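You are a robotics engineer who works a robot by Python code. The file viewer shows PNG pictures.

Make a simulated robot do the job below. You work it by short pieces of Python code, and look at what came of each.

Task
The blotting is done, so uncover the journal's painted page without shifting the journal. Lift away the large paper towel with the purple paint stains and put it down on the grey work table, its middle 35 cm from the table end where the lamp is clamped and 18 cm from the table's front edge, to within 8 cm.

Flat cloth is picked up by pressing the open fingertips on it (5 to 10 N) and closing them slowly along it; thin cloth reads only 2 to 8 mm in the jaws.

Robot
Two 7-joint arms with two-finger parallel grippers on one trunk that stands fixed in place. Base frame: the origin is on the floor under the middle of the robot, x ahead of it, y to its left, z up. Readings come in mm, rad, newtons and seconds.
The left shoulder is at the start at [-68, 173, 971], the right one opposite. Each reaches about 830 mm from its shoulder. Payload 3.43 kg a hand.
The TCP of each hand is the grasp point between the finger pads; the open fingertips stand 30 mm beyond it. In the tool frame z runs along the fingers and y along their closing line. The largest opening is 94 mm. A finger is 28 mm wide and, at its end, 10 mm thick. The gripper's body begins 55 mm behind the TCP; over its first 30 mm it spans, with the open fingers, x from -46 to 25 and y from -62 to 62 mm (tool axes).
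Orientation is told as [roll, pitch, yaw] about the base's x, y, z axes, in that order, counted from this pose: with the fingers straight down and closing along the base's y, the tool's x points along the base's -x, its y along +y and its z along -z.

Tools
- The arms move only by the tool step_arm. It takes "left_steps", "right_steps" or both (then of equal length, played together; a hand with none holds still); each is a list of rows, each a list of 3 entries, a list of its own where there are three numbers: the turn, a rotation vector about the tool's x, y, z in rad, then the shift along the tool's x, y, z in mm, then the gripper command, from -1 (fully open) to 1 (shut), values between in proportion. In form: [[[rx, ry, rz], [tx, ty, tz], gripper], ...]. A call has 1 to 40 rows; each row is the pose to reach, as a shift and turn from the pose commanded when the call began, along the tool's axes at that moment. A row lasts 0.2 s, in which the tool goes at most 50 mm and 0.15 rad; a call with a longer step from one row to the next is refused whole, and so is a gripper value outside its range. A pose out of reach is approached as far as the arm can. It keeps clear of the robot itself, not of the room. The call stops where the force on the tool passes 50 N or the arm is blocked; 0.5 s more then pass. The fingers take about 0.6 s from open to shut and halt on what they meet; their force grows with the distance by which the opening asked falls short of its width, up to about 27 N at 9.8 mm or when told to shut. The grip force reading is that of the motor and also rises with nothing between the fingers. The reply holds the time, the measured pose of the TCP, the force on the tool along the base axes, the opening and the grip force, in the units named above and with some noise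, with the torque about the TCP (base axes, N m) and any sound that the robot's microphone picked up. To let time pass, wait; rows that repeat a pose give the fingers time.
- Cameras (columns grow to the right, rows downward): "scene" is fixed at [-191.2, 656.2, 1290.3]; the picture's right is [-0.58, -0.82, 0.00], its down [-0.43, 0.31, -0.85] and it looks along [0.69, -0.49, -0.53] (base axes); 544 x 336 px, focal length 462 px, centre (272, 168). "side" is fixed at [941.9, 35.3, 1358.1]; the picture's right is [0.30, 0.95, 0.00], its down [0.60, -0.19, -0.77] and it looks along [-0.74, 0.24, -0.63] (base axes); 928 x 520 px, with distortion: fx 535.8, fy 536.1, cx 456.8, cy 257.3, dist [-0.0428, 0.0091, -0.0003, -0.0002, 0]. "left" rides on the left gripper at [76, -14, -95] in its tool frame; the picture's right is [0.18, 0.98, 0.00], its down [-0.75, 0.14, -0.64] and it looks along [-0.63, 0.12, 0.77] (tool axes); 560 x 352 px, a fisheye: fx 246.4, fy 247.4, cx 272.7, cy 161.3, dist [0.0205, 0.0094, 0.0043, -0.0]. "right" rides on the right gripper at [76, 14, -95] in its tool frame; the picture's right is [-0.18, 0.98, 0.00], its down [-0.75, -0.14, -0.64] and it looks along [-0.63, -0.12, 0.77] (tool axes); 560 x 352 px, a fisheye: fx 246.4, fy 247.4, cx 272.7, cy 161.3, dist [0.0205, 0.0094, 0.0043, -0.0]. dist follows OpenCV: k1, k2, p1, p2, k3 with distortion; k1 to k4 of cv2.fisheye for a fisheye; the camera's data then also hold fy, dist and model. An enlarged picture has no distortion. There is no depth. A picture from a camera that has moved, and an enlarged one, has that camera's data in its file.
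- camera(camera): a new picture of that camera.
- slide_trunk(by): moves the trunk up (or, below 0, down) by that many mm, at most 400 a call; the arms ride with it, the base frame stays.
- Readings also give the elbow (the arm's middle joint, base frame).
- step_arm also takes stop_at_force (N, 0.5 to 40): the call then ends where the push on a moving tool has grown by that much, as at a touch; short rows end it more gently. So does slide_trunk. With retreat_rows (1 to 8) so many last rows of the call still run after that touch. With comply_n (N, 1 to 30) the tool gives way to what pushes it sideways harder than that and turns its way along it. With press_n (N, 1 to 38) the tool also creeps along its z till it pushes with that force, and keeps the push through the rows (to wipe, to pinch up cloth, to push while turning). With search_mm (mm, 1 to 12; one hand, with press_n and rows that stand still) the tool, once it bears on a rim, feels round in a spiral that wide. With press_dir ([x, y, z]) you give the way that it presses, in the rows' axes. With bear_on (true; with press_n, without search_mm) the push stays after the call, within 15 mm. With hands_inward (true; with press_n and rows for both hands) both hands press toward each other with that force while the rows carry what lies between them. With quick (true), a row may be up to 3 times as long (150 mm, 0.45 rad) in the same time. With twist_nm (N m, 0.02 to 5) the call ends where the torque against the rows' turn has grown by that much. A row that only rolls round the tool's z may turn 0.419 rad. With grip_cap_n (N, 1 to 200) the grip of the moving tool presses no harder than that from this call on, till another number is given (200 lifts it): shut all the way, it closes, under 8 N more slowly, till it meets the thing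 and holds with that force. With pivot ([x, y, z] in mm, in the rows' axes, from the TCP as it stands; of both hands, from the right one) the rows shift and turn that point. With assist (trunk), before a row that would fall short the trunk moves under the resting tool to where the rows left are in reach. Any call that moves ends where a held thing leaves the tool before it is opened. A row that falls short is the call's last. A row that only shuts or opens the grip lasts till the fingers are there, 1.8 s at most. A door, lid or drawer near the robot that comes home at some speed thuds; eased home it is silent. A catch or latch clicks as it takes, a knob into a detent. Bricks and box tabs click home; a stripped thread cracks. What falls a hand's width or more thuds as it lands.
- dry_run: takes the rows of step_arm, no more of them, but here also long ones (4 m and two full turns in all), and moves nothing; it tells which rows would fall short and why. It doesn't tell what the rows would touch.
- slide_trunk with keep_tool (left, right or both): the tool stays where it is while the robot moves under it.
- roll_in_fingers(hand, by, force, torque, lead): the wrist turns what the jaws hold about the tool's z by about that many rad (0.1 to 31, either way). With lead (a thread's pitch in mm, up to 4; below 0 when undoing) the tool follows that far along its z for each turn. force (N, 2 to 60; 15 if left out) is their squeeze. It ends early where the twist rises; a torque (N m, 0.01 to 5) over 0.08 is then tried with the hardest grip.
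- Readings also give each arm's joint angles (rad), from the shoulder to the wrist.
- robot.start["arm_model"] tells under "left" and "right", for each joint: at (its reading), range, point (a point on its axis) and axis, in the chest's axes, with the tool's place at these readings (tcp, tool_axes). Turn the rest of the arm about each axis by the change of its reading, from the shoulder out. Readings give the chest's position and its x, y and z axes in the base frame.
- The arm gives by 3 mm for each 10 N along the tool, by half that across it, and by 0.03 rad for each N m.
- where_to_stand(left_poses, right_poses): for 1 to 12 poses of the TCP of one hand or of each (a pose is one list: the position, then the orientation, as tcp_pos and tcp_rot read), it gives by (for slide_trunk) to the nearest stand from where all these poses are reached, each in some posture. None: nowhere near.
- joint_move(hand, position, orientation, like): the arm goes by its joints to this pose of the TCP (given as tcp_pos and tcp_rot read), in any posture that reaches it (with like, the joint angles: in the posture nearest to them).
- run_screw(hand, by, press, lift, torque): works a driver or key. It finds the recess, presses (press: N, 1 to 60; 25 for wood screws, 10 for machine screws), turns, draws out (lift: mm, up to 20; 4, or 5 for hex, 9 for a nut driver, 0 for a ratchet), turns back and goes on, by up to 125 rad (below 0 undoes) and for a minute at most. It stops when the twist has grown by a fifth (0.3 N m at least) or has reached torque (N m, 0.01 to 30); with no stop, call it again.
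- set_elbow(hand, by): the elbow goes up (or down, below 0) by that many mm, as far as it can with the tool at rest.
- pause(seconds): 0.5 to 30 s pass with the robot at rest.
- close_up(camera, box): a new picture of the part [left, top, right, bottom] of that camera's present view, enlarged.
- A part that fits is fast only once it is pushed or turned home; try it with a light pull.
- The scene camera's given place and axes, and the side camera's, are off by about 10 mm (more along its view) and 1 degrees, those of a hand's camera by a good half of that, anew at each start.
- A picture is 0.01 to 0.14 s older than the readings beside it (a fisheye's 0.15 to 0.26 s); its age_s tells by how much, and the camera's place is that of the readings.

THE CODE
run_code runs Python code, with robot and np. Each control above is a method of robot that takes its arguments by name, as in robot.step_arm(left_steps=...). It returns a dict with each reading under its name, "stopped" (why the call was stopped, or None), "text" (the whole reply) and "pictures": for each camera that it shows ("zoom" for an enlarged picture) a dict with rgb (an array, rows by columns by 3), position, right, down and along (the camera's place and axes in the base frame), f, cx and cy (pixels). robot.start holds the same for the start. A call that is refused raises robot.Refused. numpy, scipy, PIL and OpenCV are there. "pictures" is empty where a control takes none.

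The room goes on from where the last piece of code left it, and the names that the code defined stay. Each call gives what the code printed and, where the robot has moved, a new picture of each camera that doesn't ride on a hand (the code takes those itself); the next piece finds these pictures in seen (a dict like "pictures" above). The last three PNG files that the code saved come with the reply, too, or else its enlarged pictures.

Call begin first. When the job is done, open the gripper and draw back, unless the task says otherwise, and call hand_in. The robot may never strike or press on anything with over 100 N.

Request:
begin()

```text
The code runs in /workdir/runs/start0.
t: 0.0
left_tcp_pos: [313.3, 402.9, 993.2]
left_tcp_rot: [-0.002, 0.001, -0.001]
left_ft_force: [-0.7, -0.7, 0.6]
left_moment: [0.0, -0.01, 0.02]
left_grip_width: 93.6
left_finger_force: 0.1
left_joint angles: [0.33, 0.077, -0.005, 1.517, -0.281, 1.279, -0.319]
left_elbow: [35.5, 302.8, 1252.5]
right_tcp_pos: [362.9, 25.6, 1044.9]
right_tcp_rot: [0.002, 0.0, 0.0]
right_ft_force: [1.2, -1.2, -0.4]
right_moment: [0.0, 0.0, 0.01]
right_grip_width: 93.9
right_finger_force: 0.0
right_joint angles: [-0.883, 0.522, -0.333, 1.213, -0.218, 1.485, 0.581]
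right_elbow: [107.1, -133.1, 1240.7]
trunk travel left (down, up): [-250.0, 85.0]
chest position: [-97.4, 0.3, 976.2]
chest axes: [[0.9866, 0.0004, -0.1633], [-0.0004, 1.0, 0.0], [0.1633, 0.0001, 0.9866]]
at 0 s; pictures: scene, side
```

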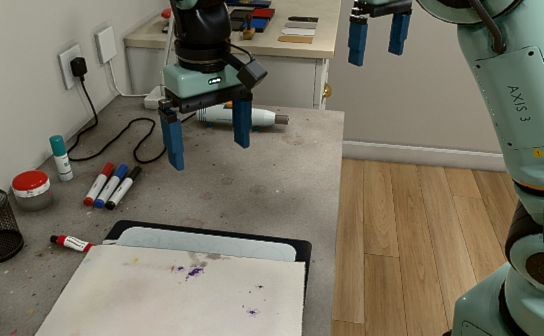

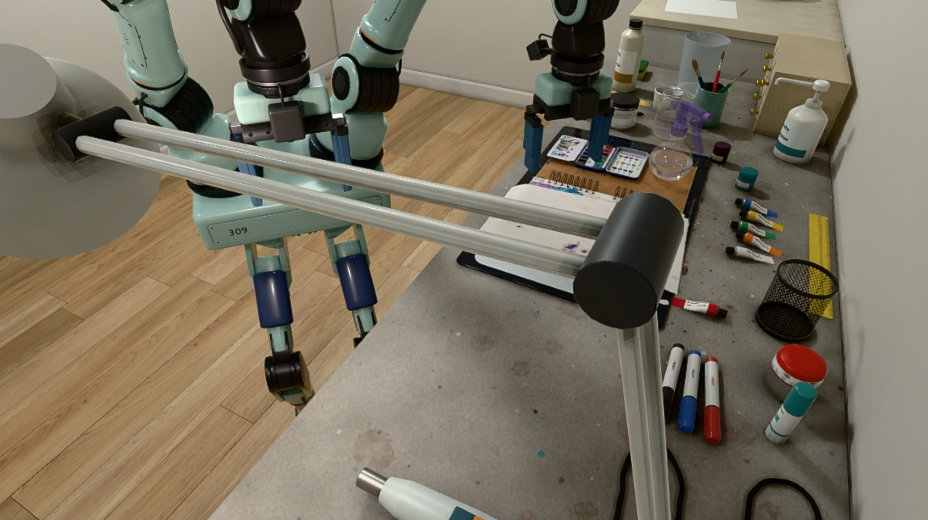

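```python
from PIL import Image
import cv2, json
print(robot.start.keys())
for k,v in robot.start['pictures'].items():
    print(k,{a:b for a,b in v.items() if a!='rgb'})
def save(p,name,s=1):
    im=Image.fromarray(np.asarray(p['rgb']).astype(np.uint8))
    if s!=1: im=im.resize((int(im.width*s),int(im.height*s)),Image.LANCZOS)
    im.save(name)
L0=robot.camera(camera='left')['pictures']['left']
R0=robot.camera(camera='right')['pictures']['right']
for p in (L0,R0): print({a:b for a,b in p.items() if a!='rgb'})
save(L0,'l.png',2);save(R0,'r.png',2);save(robot.start['pictures']['scene'],'s.png',2)
print(robot.start['arm_model'])
```

```text
dict_keys(['stopped', 'text', 't', 'left_tcp_pos', 'left_tcp_rot', 'left_ft_force', 'left_moment', 'left_grip_width', 'left_finger_force', 'left_joint angles', 'left_elbow', 'right_tcp_pos', 'right_tcp_rot', 'right_ft_force', 'right_moment', 'right_grip_width', 'right_finger_force', 'right_joint angles', 'right_elbow', 'trunk travel left (down, up)', 'chest position', 'chest axes', 'pictures', 'arm_model'])
scene {'position': array([-191.2,  656.2, 1290.3]), 'right': array([-0.5778, -0.8162,  0.    ]), 'down': array([-0.4344,  0.3075, -0.8466]), 'along': array([ 0.691 , -0.4892, -0.5322]), 'f': 461.6, 'cx': 272.0, 'cy': 168.0, 'age_s': 0.036}
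right {'position': array([ 285.6,   40.5, 1140. ]), 'right': array([ 0.1834,  0.9831, -0.0019]), 'down': array([ 0.7529, -0.1392,  0.6432]), 'along': array([ 0.6321, -0.1194, -0.7657]), 'f': 246.4, 'cx': 272.7, 'cy': 161.3, 'fy': 247.4, 'dist': array([ 0.0205,  0.0094,  0.0043, -0.    ]), 'model': 'fisheye', 'age_s': 0.166}
left {'position': array([ 235.8,  389.5, 1087.9]), 'right': array([-1.845e-01,  9.829e-01, -4.000e-04]), 'down': array([0.7531, 0.1416, 0.6425]), 'along': array([ 0.6315,  0.1182, -0.7663]), 'f': 246.4, 'cx': 272.7, 'cy': 161.3, 'fy': 247.4, 'dist': array([ 0.0205,  0.0094,  0.0043, -0.    ]), 'model': 'fisheye', 'age_s': 0.211}
side {'position': array([ 941.9,   35.3, 1358.1]), 'right': array([0.3046, 0.9525, 0.    ]), 'down': array([ 0.6022, -0.1926, -0.7748]), 'along': array([-0.738 ,  0.236 , -0.6322]), 'f': 535.8, 'cx': 456.8, 'cy': 257.3, 'fy': 536.1, 'dist': array([-0.0428,  0.0091, -0.0003, -0.0002,  0.    ]), 'model': 'radial', 'age_s': 0.053}
{'position': array([ 235.8,  389.5, 1087.9]), 'right': array([-1.845e-01,  9.829e-01, -4.000e-04]), 'down': array([0.7531, 0.1416, 0.6425]), 'along': array([ 0.6315,  0.1182, -0.7663]), 'f': 246.4, 'cx': 272.7, 'cy': 161.3, 'fy': 247.4, 'dist': array([ 0.0205,  0.0094,  0.0043, -0.    ]), 'model': 'fisheye', 'age_s': 0.211}
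{'position': array([ 285.6,   40.5, 1140. ]), 'right': array([ 0.1834,  0.9831, -0.0019]), 'down': array([ 0.7529, -0.1392,  0.6432]), 'along': array([ 0.6321, -0.1194, -0.7657]), 'f': 246.4, 'cx': 272.7, 'cy': 161.3, 'fy': 247.4, 'dist': array([ 0.0205,  0.0094,  0.0043, -0.    ]), 'model': 'fisheye', 'age_s': 0.166}
{'left': {'at': [0.32969, 0.07732, -0.00489, 1.51687, -0.281, 1.27968, -0.3187], 'range': [[-2.25147, 2.25147], [-1.46608, 2.05949], [-2.56563, 2.56563], [0.03491, 2.56563], [-2.86234, 2.86234], [-2.00713, 2.00713], [-3.00197, 3.00197]], 'point': [[30.0, 119.2, -148.5], [30.0, 173.4, 0.0], [37.1, 208.8, 89.8], [87.0, 301.2, 292.6], [177.7, 342.2, 313.1], [368.8, 403.0, 285.8], [380.2, 403.0, 216.8]], 'axis': [[0.0, 0.3429, 0.9394], [-0.3238, 0.8888, -0.3244], [-0.073, -0.3654, -0.928], [-0.3285, 0.8874, -0.3235], [-0.9443, -0.3005, 0.1346], [-0.3094, 0.9495, -0.0512], [-0.1634, -0.0001, 0.9866]], 'slides': [False, False, False, False, False, False, False], 'tcp': [402.3, 403.1, 83.6], 'tool_axes': [[-0.9866, -0.0003, -0.1634], [-0.0003, 1.0, 0.0], [0.1634, 0.0001, -0.9866]]}, 'right': {'at': [-0.88261, 0.52168, -0.33423, 1.21388, -0.21799, 1.48597, 0.58085], 'range': [[-2.25147, 2.25147], [-1.46608, 2.05949], [-2.56563, 2.56563], [0.03491, 2.56563], [-2.86234, 2.86234], [-2.00713, 2.00713], [-3.00197, 3.00197]], 'point': [[30.0, -119.2, -148.5], [30.0, -173.4, 0.0], [60.6, -167.2, 91.5], [159.5, -132.8, 294.6], [240.0, -85.5, 334.7], [409.1, 25.2, 345.4], [420.5, 25.2, 276.3]], 'axis': [[0.0, 0.3429, -0.9394], [-0.7724, 0.5967, 0.2178], [0.3166, 0.0643, 0.9464], [-0.549, 0.826, 0.1275], [0.8354, 0.5471, 0.0526], [-0.5417, 0.8357, -0.0898], [0.1635, 0.0, -0.9866]], 'slides': [False, False, False, False, False, False, False], 'tcp': [442.6, 25.2, 143.1], 'tool_axes':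 [[-0.9866, -0.0005, -0.1635], [-0.0005, 1.0, -0.0001], [0.1635, 0.0, -0.9866]]}}
at 0 s; pictures: l.png, r.png, s.png
```

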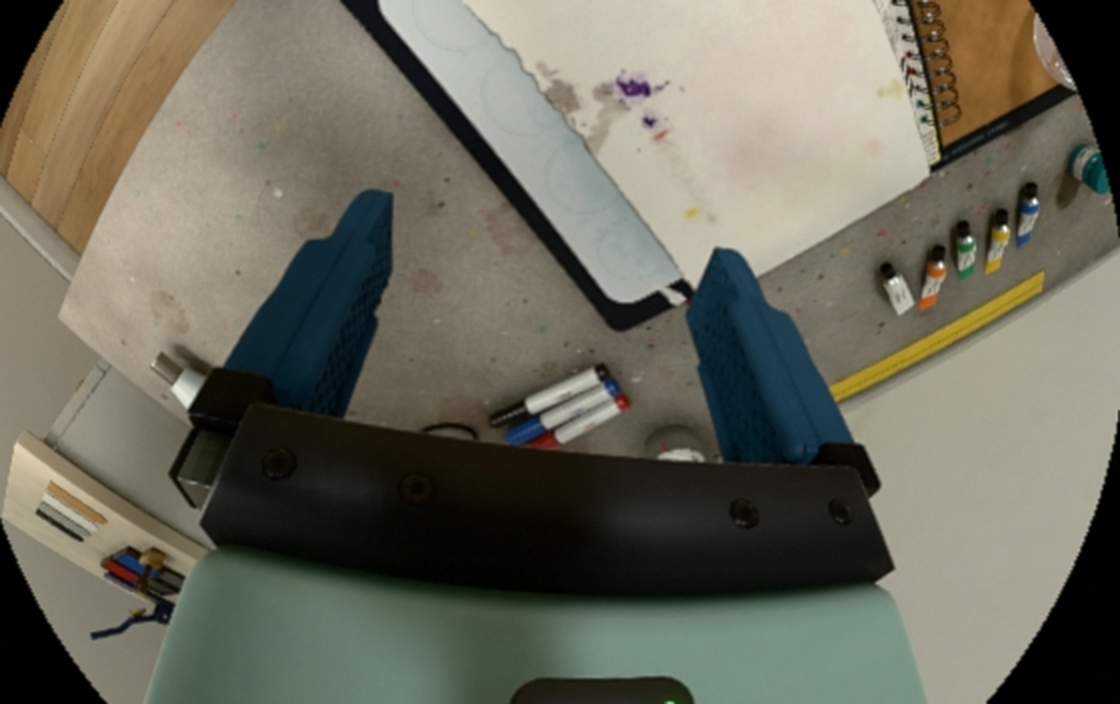

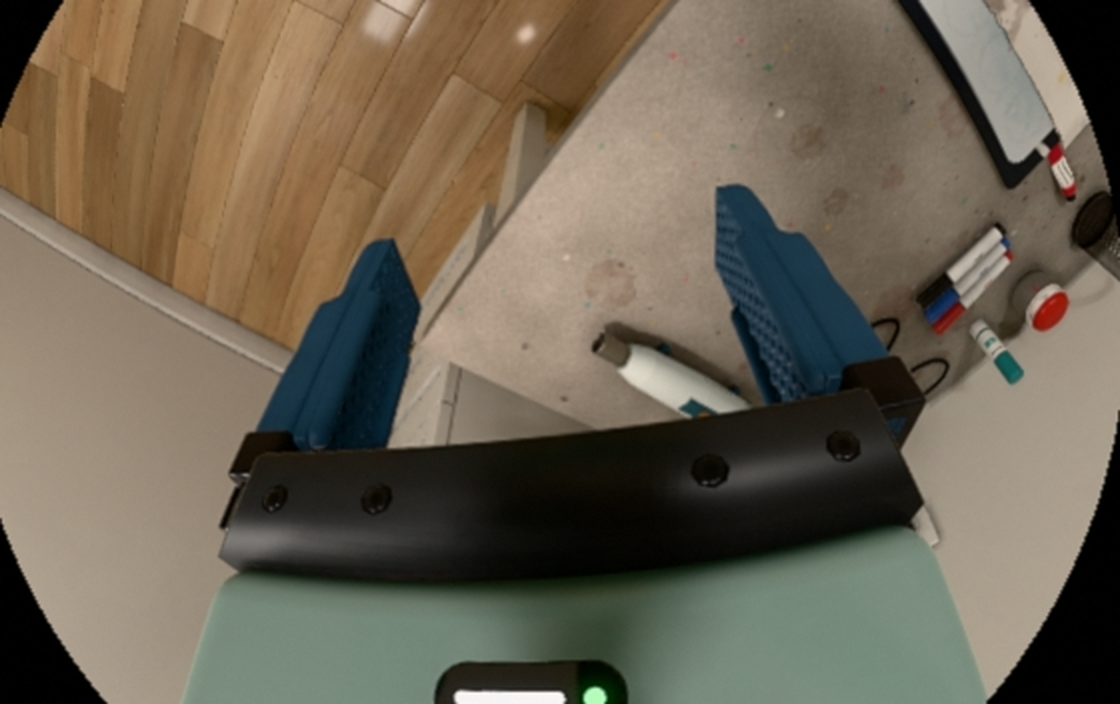

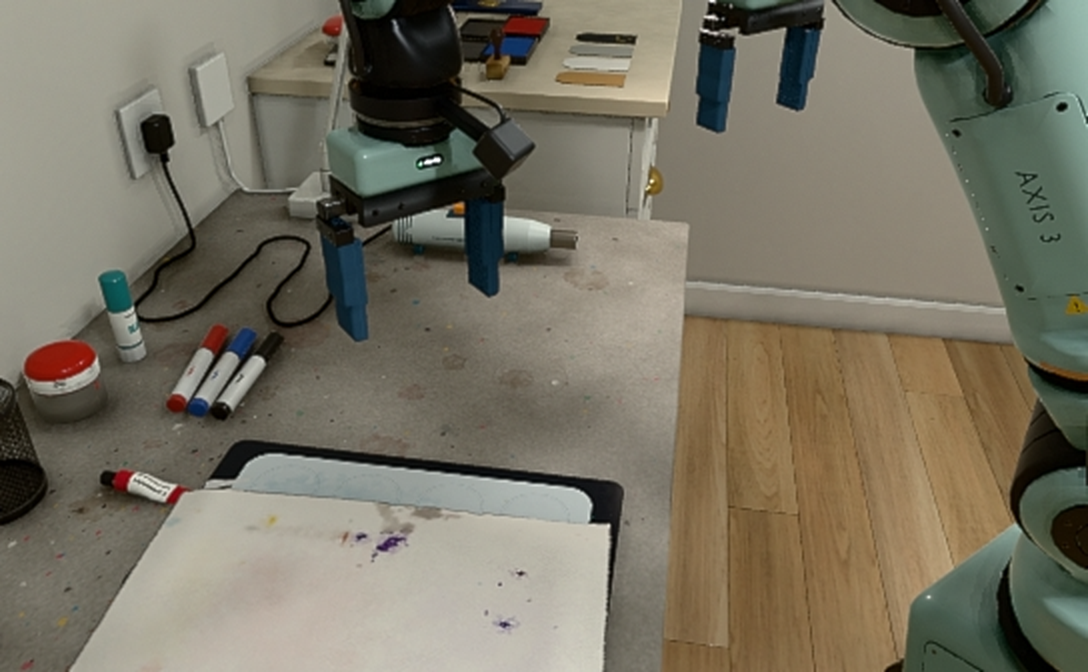

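```python
from scipy.spatial.transform import Rotation as Rot
def ray(p,u,v):
    f=p['f'];fy=p.get('fy',f)
    K=np.array([[f,0,p['cx']],[0,fy,p['cy']],[0,0,1.]])
    m=p.get('model')
    pt=np.array([[[u,v]]],float)
    if m=='fisheye':
        x,y=cv2.fisheye.undistortPoints(pt,K,np.array(p['dist'],float))[0,0]
    elif m=='radial':
        x,y=cv2.undistortPoints(pt,K,np.array(p['dist'],float))[0,0]
    else:
        x,y=(u-p['cx'])/f,(v-p['cy'])/fy
    d=x*np.array(p['right'])+y*np.array(p['down'])+np.array(p['along'])
    return np.array(p['position'],float),d/np.linalg.norm(d)
def onz(p,u,v,z):
    o,d=ray(p,u,v); return o+d*(z-o[2])/d[2]
def proj(p,P):
    P=np.atleast_2d(np.array(P,float))-np.array(p['position'])
    X=P@np.array(p['right']);Y=P@np.array(p['down']);Z=P@np.array(p['along'])
    f=p['f'];fy=p.get('fy',f);m=p.get('model')
    if m=='fisheye':
        r=np.hypot(X,Y)+1e-9;th=np.arctan2(r,Z);k=p['dist']
        td=th*(1+k[0]*th**2+k[1]*th**4+k[2]*th**6+k[3]*th**8)
        x=X/r*td;y=Y/r*td
    else:
        Zs=np.where(Z>1,Z,1e-3)
        x=X/Zs;y=Y/Zs
        if m=='radial':
            k1,k2,p1,p2,k3=p['dist'];r2=np.minimum(x*x+y*y,4)
            s=1+k1*r2+k2*r2**2+k3*r2**3
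            x,y=x*s+2*p1*x*y+p2*(r2+2*x*x),y*s+p1*(r2+2*y*y)+2*p2*x*y
    return np.stack([x*f+p['cx'],y*fy+p['cy']],1)
def tri(*obs):
    A=np.zeros((3,3));b=np.zeros(3);rs=[]
    for p,u,v in obs:
        o,d=ray(p,u,v);M=np.eye(3)-np.outer(d,d);A+=M;b+=M@o;rs.append((o,M))
    P=np.linalg.solve(A,b)
    return P.round(1),[round(float(np.linalg.norm(M@(P-o))),1) for o,M in rs]
S0=robot.start['pictures']['scene'];D0=robot.start['pictures']['side']
print('purple',tri((S0,195.5,272),(L0,317,44),(D0,571,247)))
print('table corner',tri((S0,344,112),(L0,29.5,158)))
print('matcorner',tri((S0,119,220),(L0,309,165),(R0,505,94)))
print('matcorner2',tri((S0,311,241),(D0,457,262)))
print('green spot',tri((L0,131,73),(R0,384,34)))
print('white spot',tri((L0,139,96),(R0,390,56.5)))
print('gun tip',tri((L0,79,180),(R0,301,171),(S0,288,120),(D0,362,477)))
z=robot.close_up(camera='side',box=[440,100,760,340])
z2=robot.close_up(camera='scene',box=[0,190,340,336])
z3=robot.close_up(camera='scene',box=[90,0,360,150])
```

```text
purple (array([295.7, 454.9, 777. ]), [1.7, 2.3, 2.0])
table corner (array([ 585. , -120.1,  779.6]), [0.6, 0.6])
matcorner (array([499.5, 502.9, 767.6]), [2.2, 2.4, 0.6])
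matcorner2 (array([261.5, 253.6, 764.4]), [0.3, 0.3])
green spot (array([375.4, 199.6, 761.4]), [0.2, 0.2])
white spot (array([413.5, 210.2, 761.8]), [0.5, 0.5])
gun tip (array([616.1,  32.3, 785.4]), [1.1, 3.8, 4.4, 5.2])
at 0 s; pictures: 004_zoom.png, 005_zoom.png, 006_zoom.png
```

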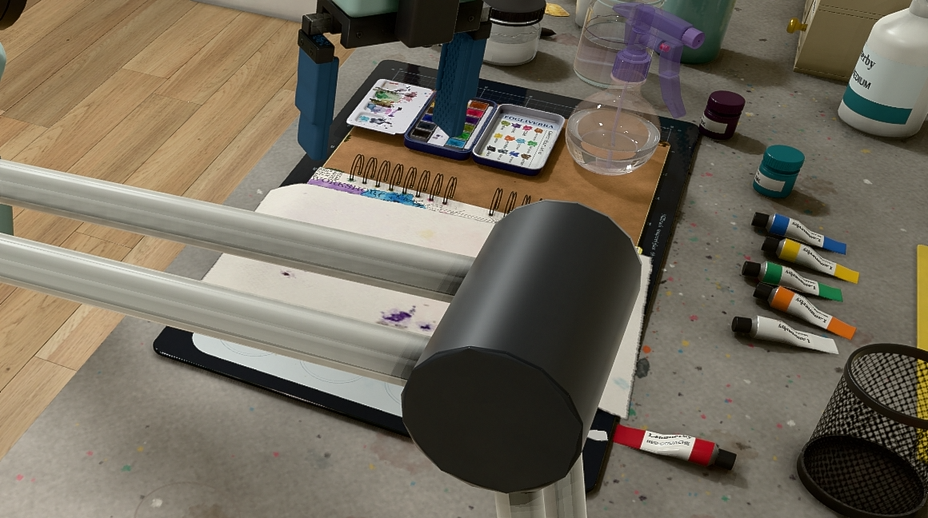

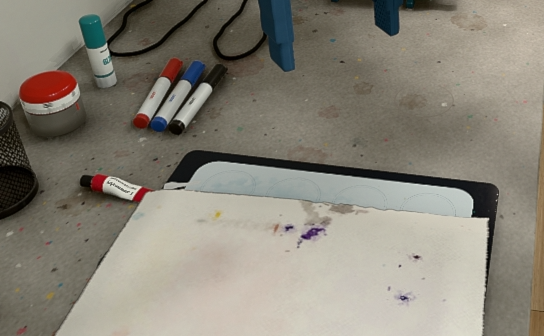

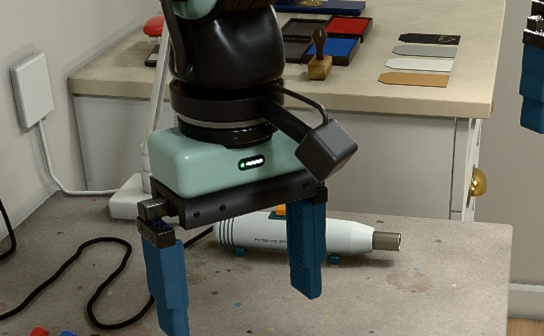

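```python
ZT=762
def ortho(p,z,x0=-100,x1=1000,y0=-200,y1=900,res=1.0,grid=100):
    # image up = +x, image left = +y
    xs=np.arange(x1,x0,-res);ys=np.arange(y1,y0,-res)
    X,Y=np.meshgrid(xs,ys,indexing='ij')
    uv=proj(p,np.stack([X.ravel(),Y.ravel(),np.full(X.size,z)],1)).astype(np.float32)
    im=cv2.remap(np.asarray(p['rgb']).astype(np.uint8),uv[:,0].reshape(X.shape),uv[:,1].reshape(X.shape),cv2.INTER_CUBIC)
    im=np.ascontiguousarray(im)
    if grid:
        for x in range(int(np.ceil(x0/grid))*grid,x1,grid):
            r=int((x1-x)/res);cv2.line(im,(0,r),(im.shape[1],r),(0,255,255),1);cv2.putText(im,'x%d'%x,(2,r-2),0,0.45,(255,255,0),1)
        for y in range(int(np.ceil(y0/grid))*grid,y1,grid):
            c=int((y1-y)/res);cv2.line(im,(c,0),(c,im.shape[0]),(0,255,255),1);cv2.putText(im,'y%d'%y,(c+2,12),0,0.45,(255,255,0),1)
    return im
Image.fromarray(ortho(S0,ZT)).save('os.png')
Image.fromarray(ortho(L0,ZT)).save('ol.png')
Image.fromarray(ortho(D0,ZT,x0=-200)).save('od.png')
```

```text
at 0 s; pictures: os.png, ol.png, od.png
```

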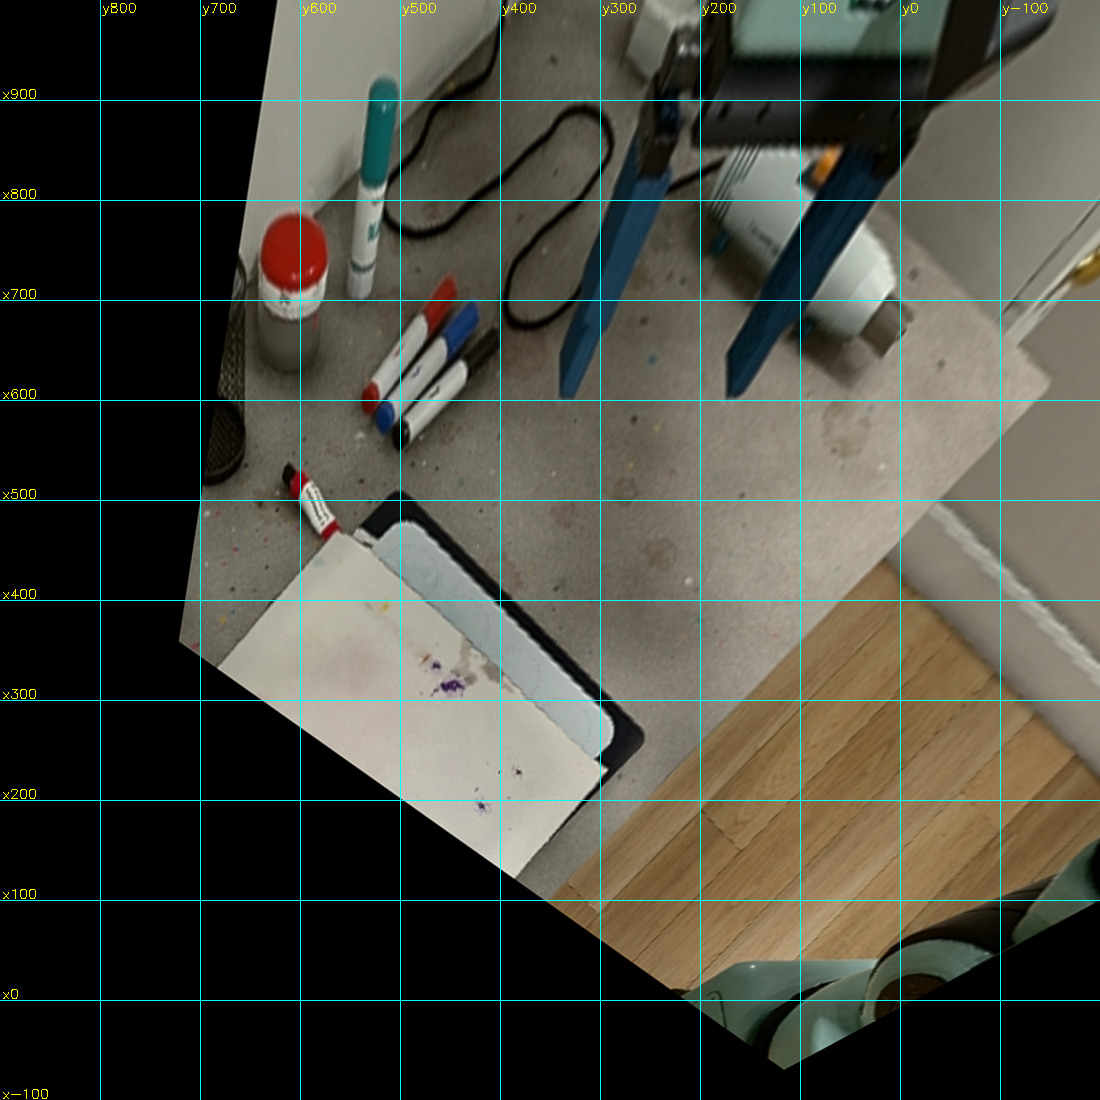

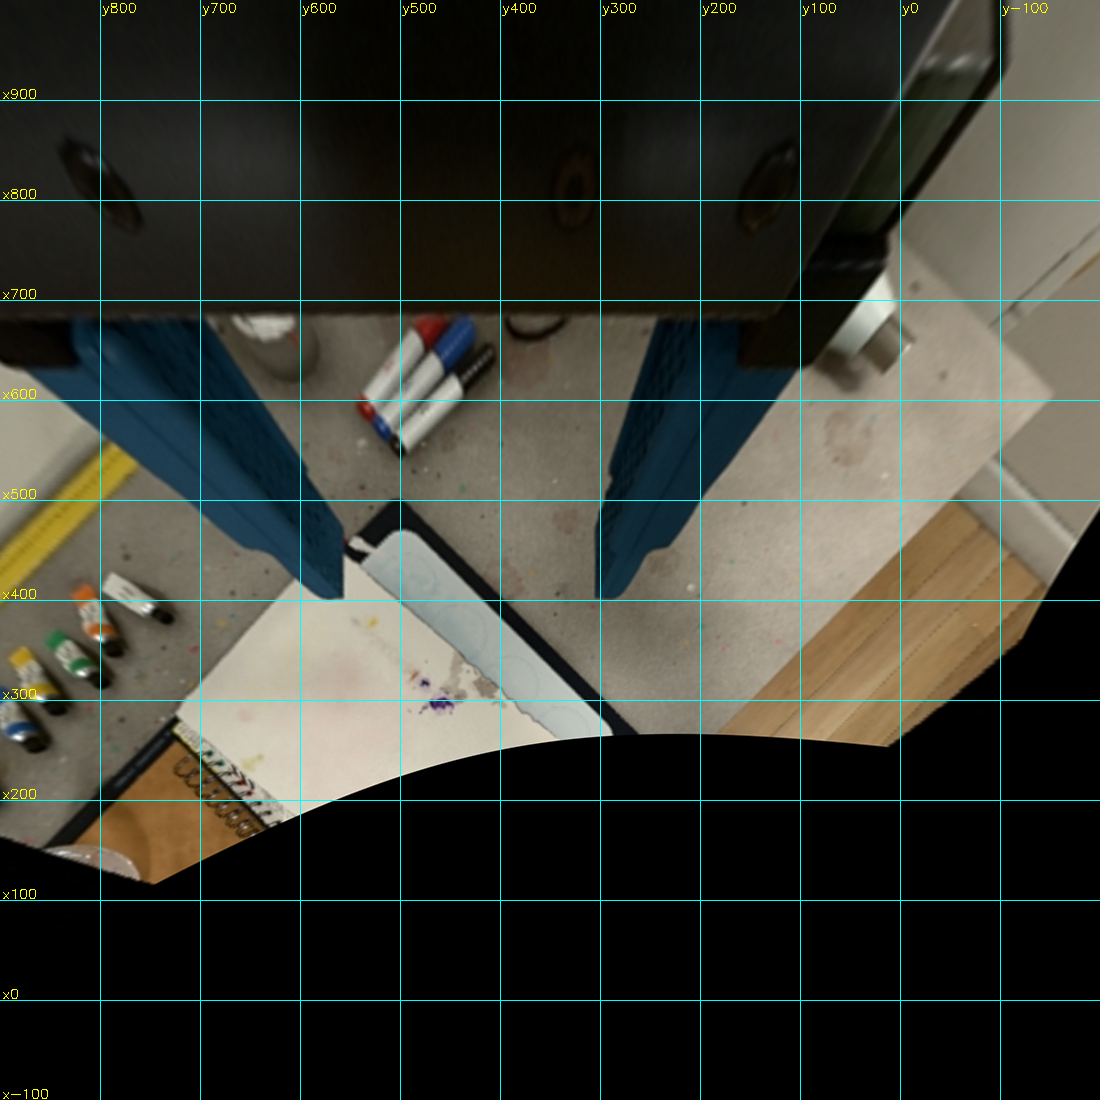

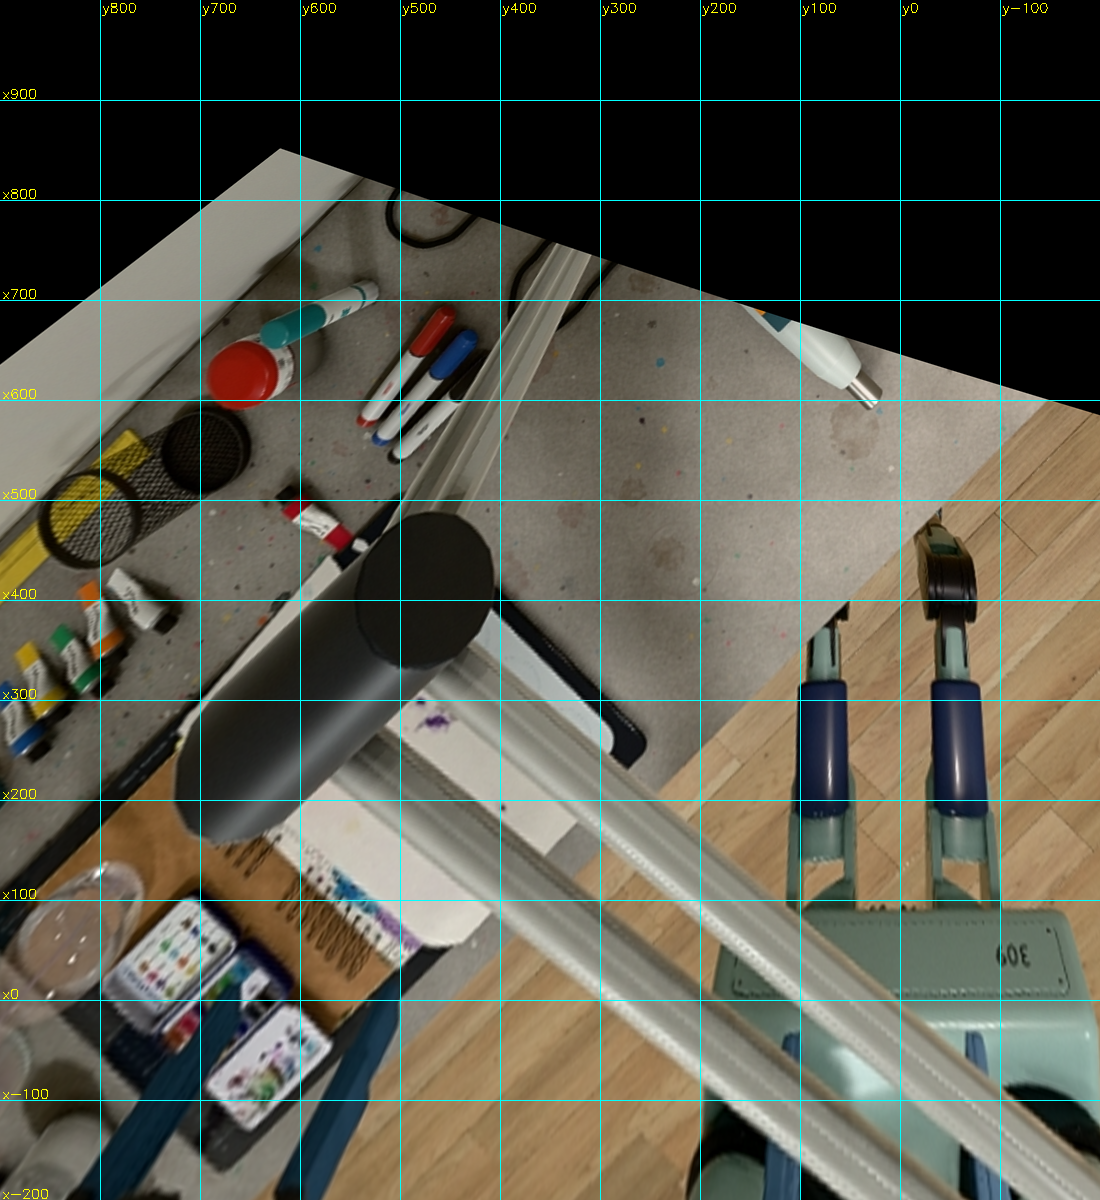

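```python
RT0=np.diag([-1.,1,-1])
def Rm(rpy): return Rot.from_euler('xyz',rpy).as_matrix()@RT0
def rpy_of(R): return Rot.from_matrix(R@RT0.T).as_euler('xyz')
state=dict(robot.start)
grip={'left':-1,'right':-1}
def upd(r):
    for k,v in r.items():
        if k not in('pictures',): state[k]=v
    return r
def show(r,h):
    print('t',r.get('t'),'stop',r.get('stopped'),'|',h,'pos',r[h+'_tcp_pos'],'rot',r[h+'_tcp_rot'],'F',r[h+'_ft_force'],'w',r[h+'_grip_width'],'gf',r[h+'_finger_force'],'elb',r[h+'_elbow'],'q',r[h+'_joint angles'])
def mkrows(h,way,step=25,astep=0.1,g=None):
    p0=np.array(state[h+'_tcp_pos'],float);Ra=Rm(state[h+'_tcp_rot'])
    g=grip[h] if g is None else g
    rows=[];pp=p0;Rp=Ra
    for p,rpy in way:
        p=np.array(p,float);Rn=Rp if rpy is None else Rm(rpy)
        rv=Rot.from_matrix(Rp.T@Rn).as_rotvec()
        n=max(1,int(np.ceil(max(np.linalg.norm(p-pp)/step,np.linalg.norm(rv)/astep))))
        for i in range(1,n+1):
            s=i/n;P=pp+(p-pp)*s;Ri=Rp@Rot.from_rotvec(rv*s).as_matrix()
            rows.append([Rot.from_matrix(Ra.T@Ri).as_rotvec().tolist(),(Ra.T@(P-p0)).tolist(),float(g)])
        pp=p;Rp=Rn
    return rows
def dry(h,way,**k):
    r=robot.dry_run(**{h+'_steps':mkrows(h,way,**k)});print(r['text']);return r
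def go(h,way,step=25,astep=0.1,g=None,**k):
    rows=mkrows(h,way,step,astep,g)
    if g is not None: grip[h]=g
    r=upd(robot.step_arm(**{h+'_steps':rows},**k));show(r,h)
    for l in r['text'].split('\n'):
        if 'sound' in l.lower() or 'short' in l.lower() or 'heard' in l.lower(): print('  >>',l)
    return r
def cam(c): return robot.camera(camera=c)['pictures'][c]
dry('right',[((290,-100,1045),(0,0,0)),((260,-230,1045),(0,0,0.0)),((290,-230,1080),(0,-0.8,0.5))])
dry('left',[((200,440,1020),(0,0,0)),((150,440,1020),(0,0.0,0.78))])
```

```text
every row is in reach
every row is in reach
at 0 s; pictures: scene, side
```

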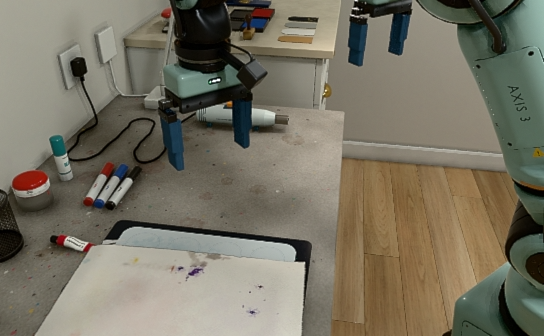

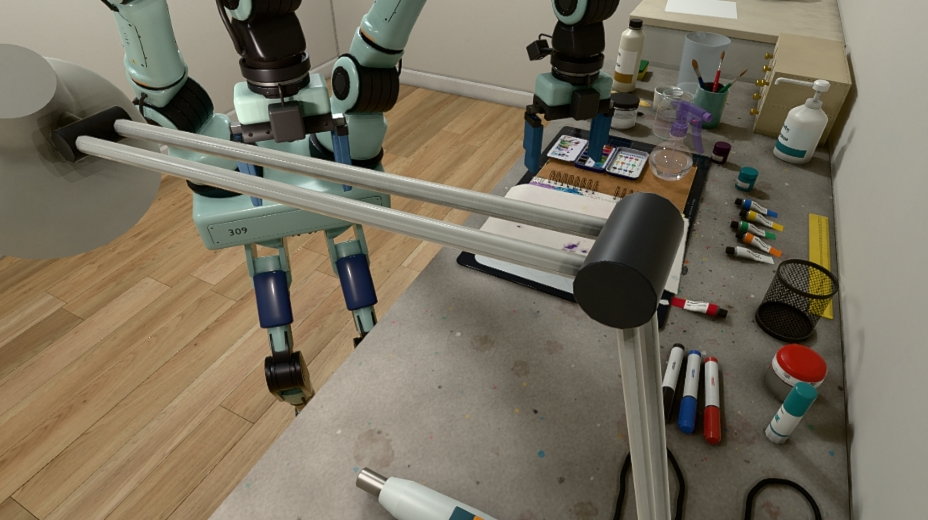

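```python
o,d1=ray(S0,164,84);_,d2=ray(S0,172,15);n=np.cross(d1,d2)
for uv in [(652,515),(640,330),(630,262)]:
    o2,d=ray(D0,*uv);t=((o-o2)@n)/(d@n);print(uv,t,o2+t*d)
print(onz(S0,155,106,ZT))
for t in (300,350,400,450,500):
    o2,d=ray(D0,85,133);o3,d3=ray(D0,40,160);print(t,(o2+t*d).round(),(o3+(t+50)*d3).round())
```

```text
(652, 515) 651.2445885457115 [757.93400234 309.86108538 796.94740381]
(640, 330) 561.9273699993549 [651.49688917 318.48768791 969.21295241]
(630, 262) 638.5707032905095 [557.00640197 365.4550384  969.99291179]
[939.65723972 247.65844926 762.        ]
300 [ 678.  -59. 1250.] [ 646.  -97. 1226.]
350 [ 634.  -75. 1232.] [ 604. -116. 1207.]
400 [ 591.  -91. 1214.] [ 561. -134. 1188.]
450 [ 547. -106. 1196.] [ 519. -153. 1169.]
500 [ 503. -122. 1178.] [ 477. -172. 1150.]
at 0 s; pictures: none, as the robot has not moved
```

```python
go('right',[((270,-20,1030),(0,0,0)),((270,-90,1030),(0,-0.8,0))],step=20,astep=0.08)
R1=cam('right');save(R1,'r.png',2)
```

```text
t 3.8 stop None | right pos [271.6, -90.5, 1030.8] rot [-0.001, -0.804, -0.001] F [0.1, 0.5, 0.3] w 93.9 gf 0.1 elb [-40.6, -327.9, 1255.7] q [-1.021, -0.262, -0.192, 2.405, -1.323, 0.913, 1.487]
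at 4 s; pictures: scene, side, r.png
```

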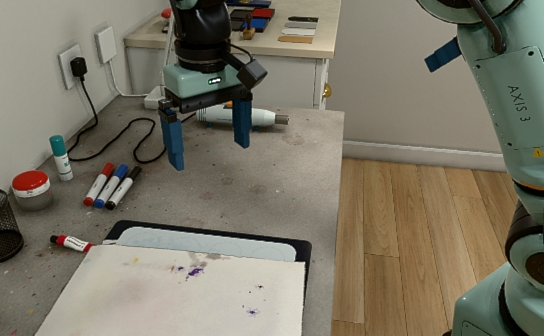

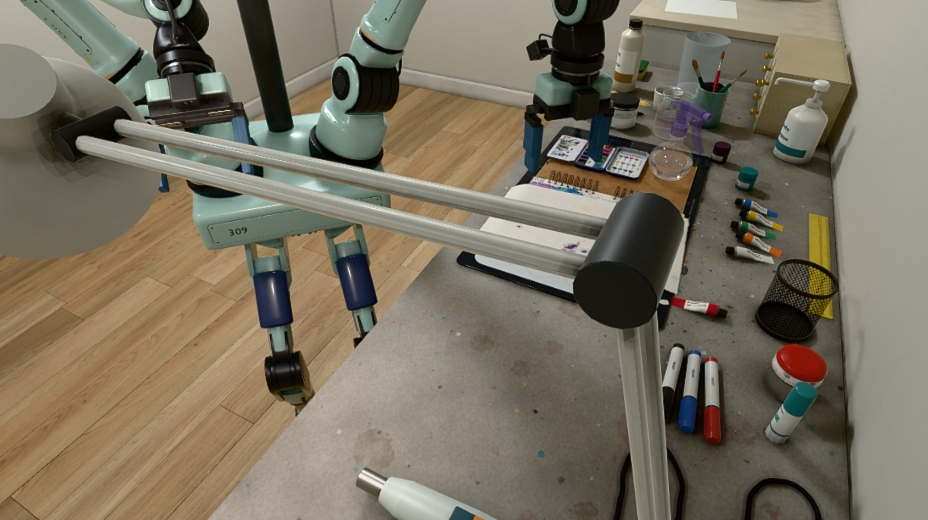

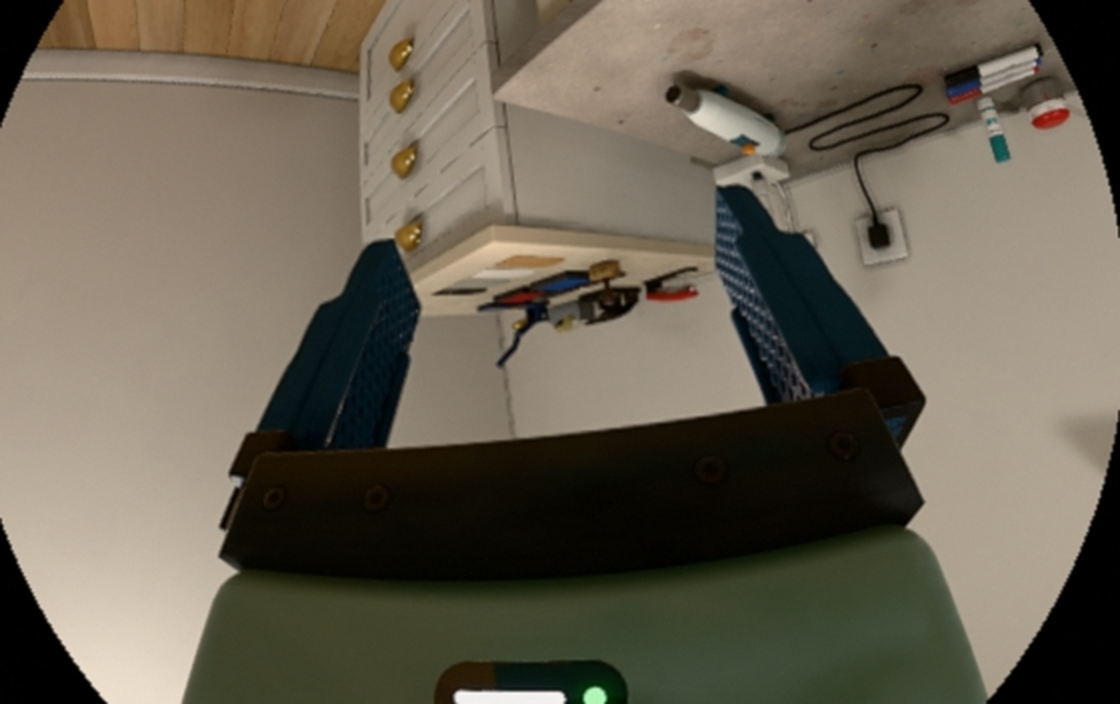

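```python
w=[((320,-130,1060),(0,-1.3,0.15))]
r=dry('right',w)
if 'every row' in r['text']:
    go('right',w,step=20,astep=0.08)
    R2=cam('right');save(R2,'r.png',2)
```

```text
right hand would fall short: row 6 (row 6: joint 4 at its end (1 is at the shoulder); short by 10.0 mm and 0.087 rad; the last pose is in reach with the trunk moved by -50.0 mm; with assist the robot looks for a place from which the rows are in reach)
at 4 s; pictures: scene, side
```

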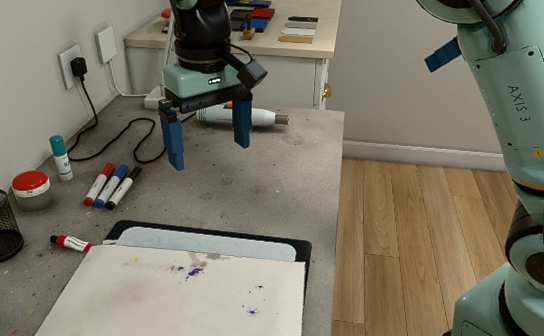

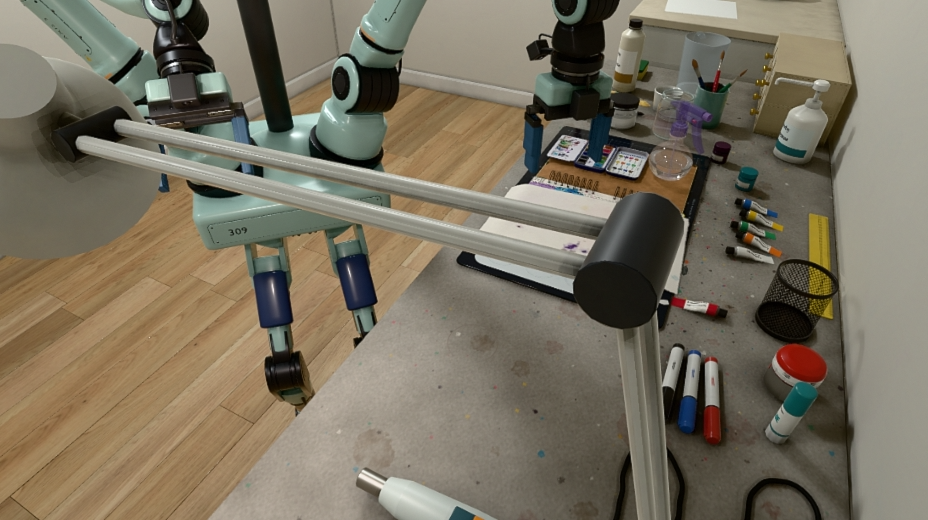

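```python
w=[((335,-110,1080),(0,-1.2,0.1))]
r=dry('right',w)
if 'every row' in r['text']:
    go('right',w,step=15,astep=0.06)
    R2=cam('right');save(R2,'r.png',2)
```

```text
every row is in reach
t 5.8 stop None | right pos [335.7, -111.0, 1078.9] rot [0.008, -1.198, 0.099] F [0.8, -0.2, 0.6] w 93.9 gf 0.1 elb [-47.4, -340.7, 1249.6] q [-0.988, -0.307, -0.349, 2.429, -2.011, 0.719, 1.799]
at 6 s; pictures: scene, side, r.png
```

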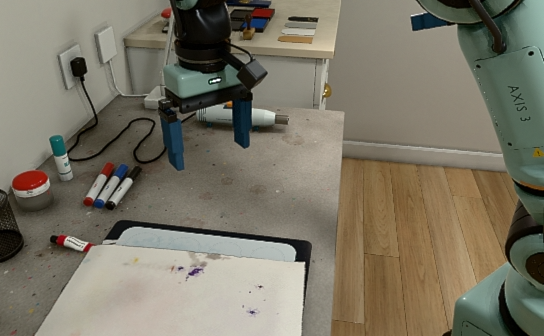

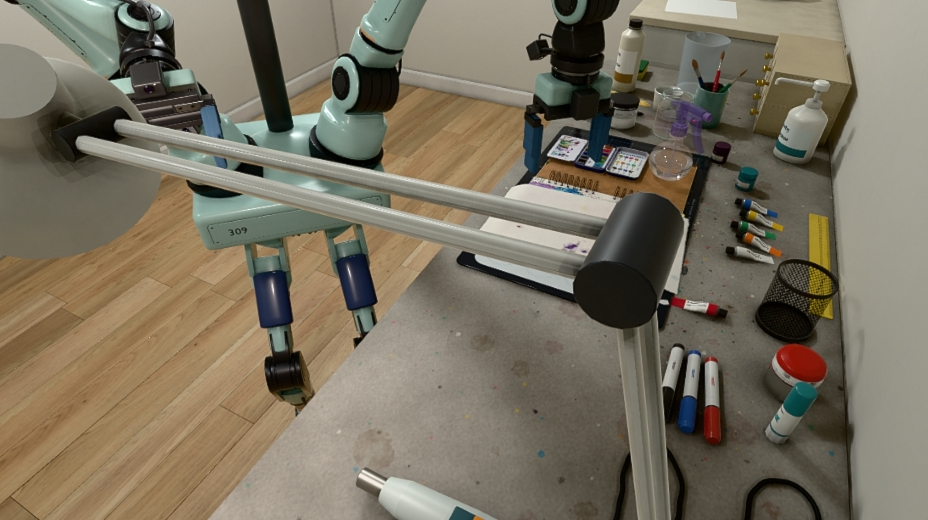

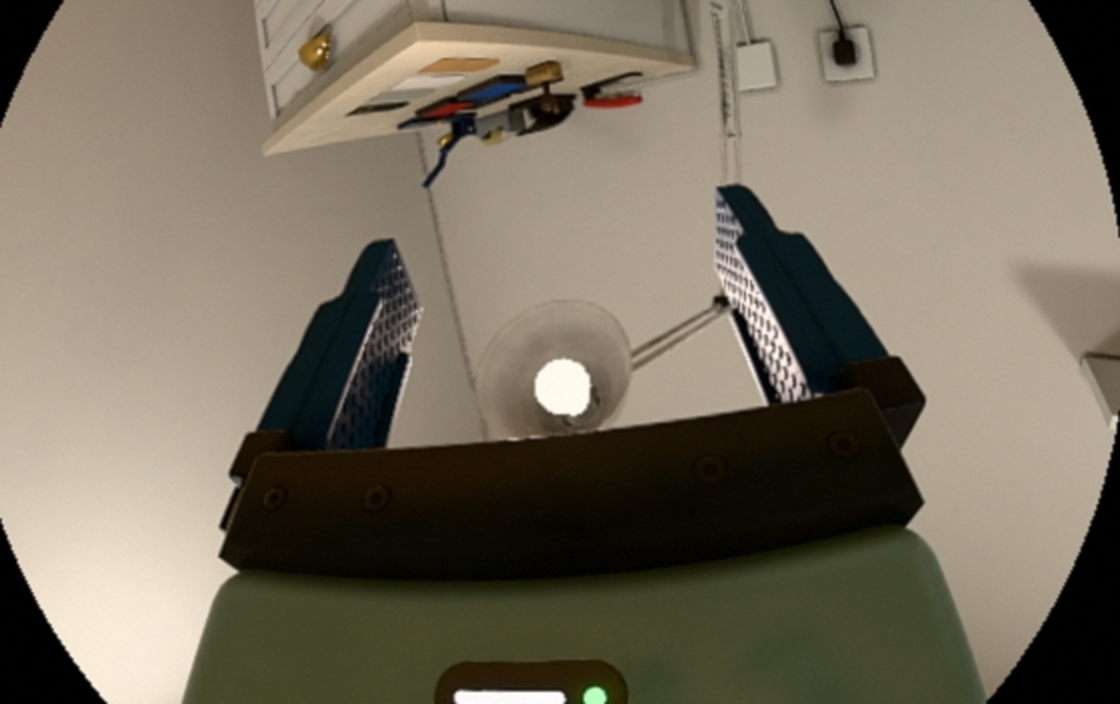

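```python
print('elbow',tri((R2,363,150),(D0,630,262)))
print('shade',tri((R2,277,188),(D0,50,155)))
print('clamp',tri((R1,375,84),(S0,155,100)))
print('corner',tri((R1,246.5,48),(S0,344,112),(L0,29.5,158)))
go('right',[((290,-140,1030),(0,-0.7,0.1)),((270,-200,1000),(0,0,0.5))],step=20,astep=0.08)
w=[((200,430,1020),(0,0,0.2)),((170,430,1020),(0,0.25,0.78))]
r=dry('left',w)
if 'every row' in r['text']:
    go('left',w,step=20,astep=0.07)
    L1=cam('left');save(L1,'l.png',2)
R3=cam('right');save(R3,'r.png',2)
```

```text
elbow (array([ 834.6,  127.5, 1254.1]), [3.4, 3.4])
shade (array([ 584.4, -116.8, 1204.7]), [3.7, 3.7])
clamp (array([988.8, 227.4, 754.6]), [2.1, 2.1])
corner (array([ 614.2, -155.8,  757.8]), [1.4, 4.6, 4.1])
t 10.0 stop None | right pos [267.2, -198.4, 999.4] rot [-0.002, 0.002, 0.497] F [0.0, -0.2, -0.1] w 93.9 gf 0.1 elb [-5.1, -309.7, 1263.1] q [-1.103, -0.131, -0.773, 1.944, -0.499, 1.283, -0.052]
every row is in reach
t 13.7 stop None | left pos [169.2, 429.0, 1019.6] rot [0.002, 0.246, 0.786] F [0.8, 0.9, 0.3] w 93.6 gf 0.0 elb [-26.9, 284.2, 1274.5] q [0.504, -0.134, -0.126, 1.669, -0.169, 1.515, 0.145]
at 14 s; pictures: scene, side, l.png, r.png
```

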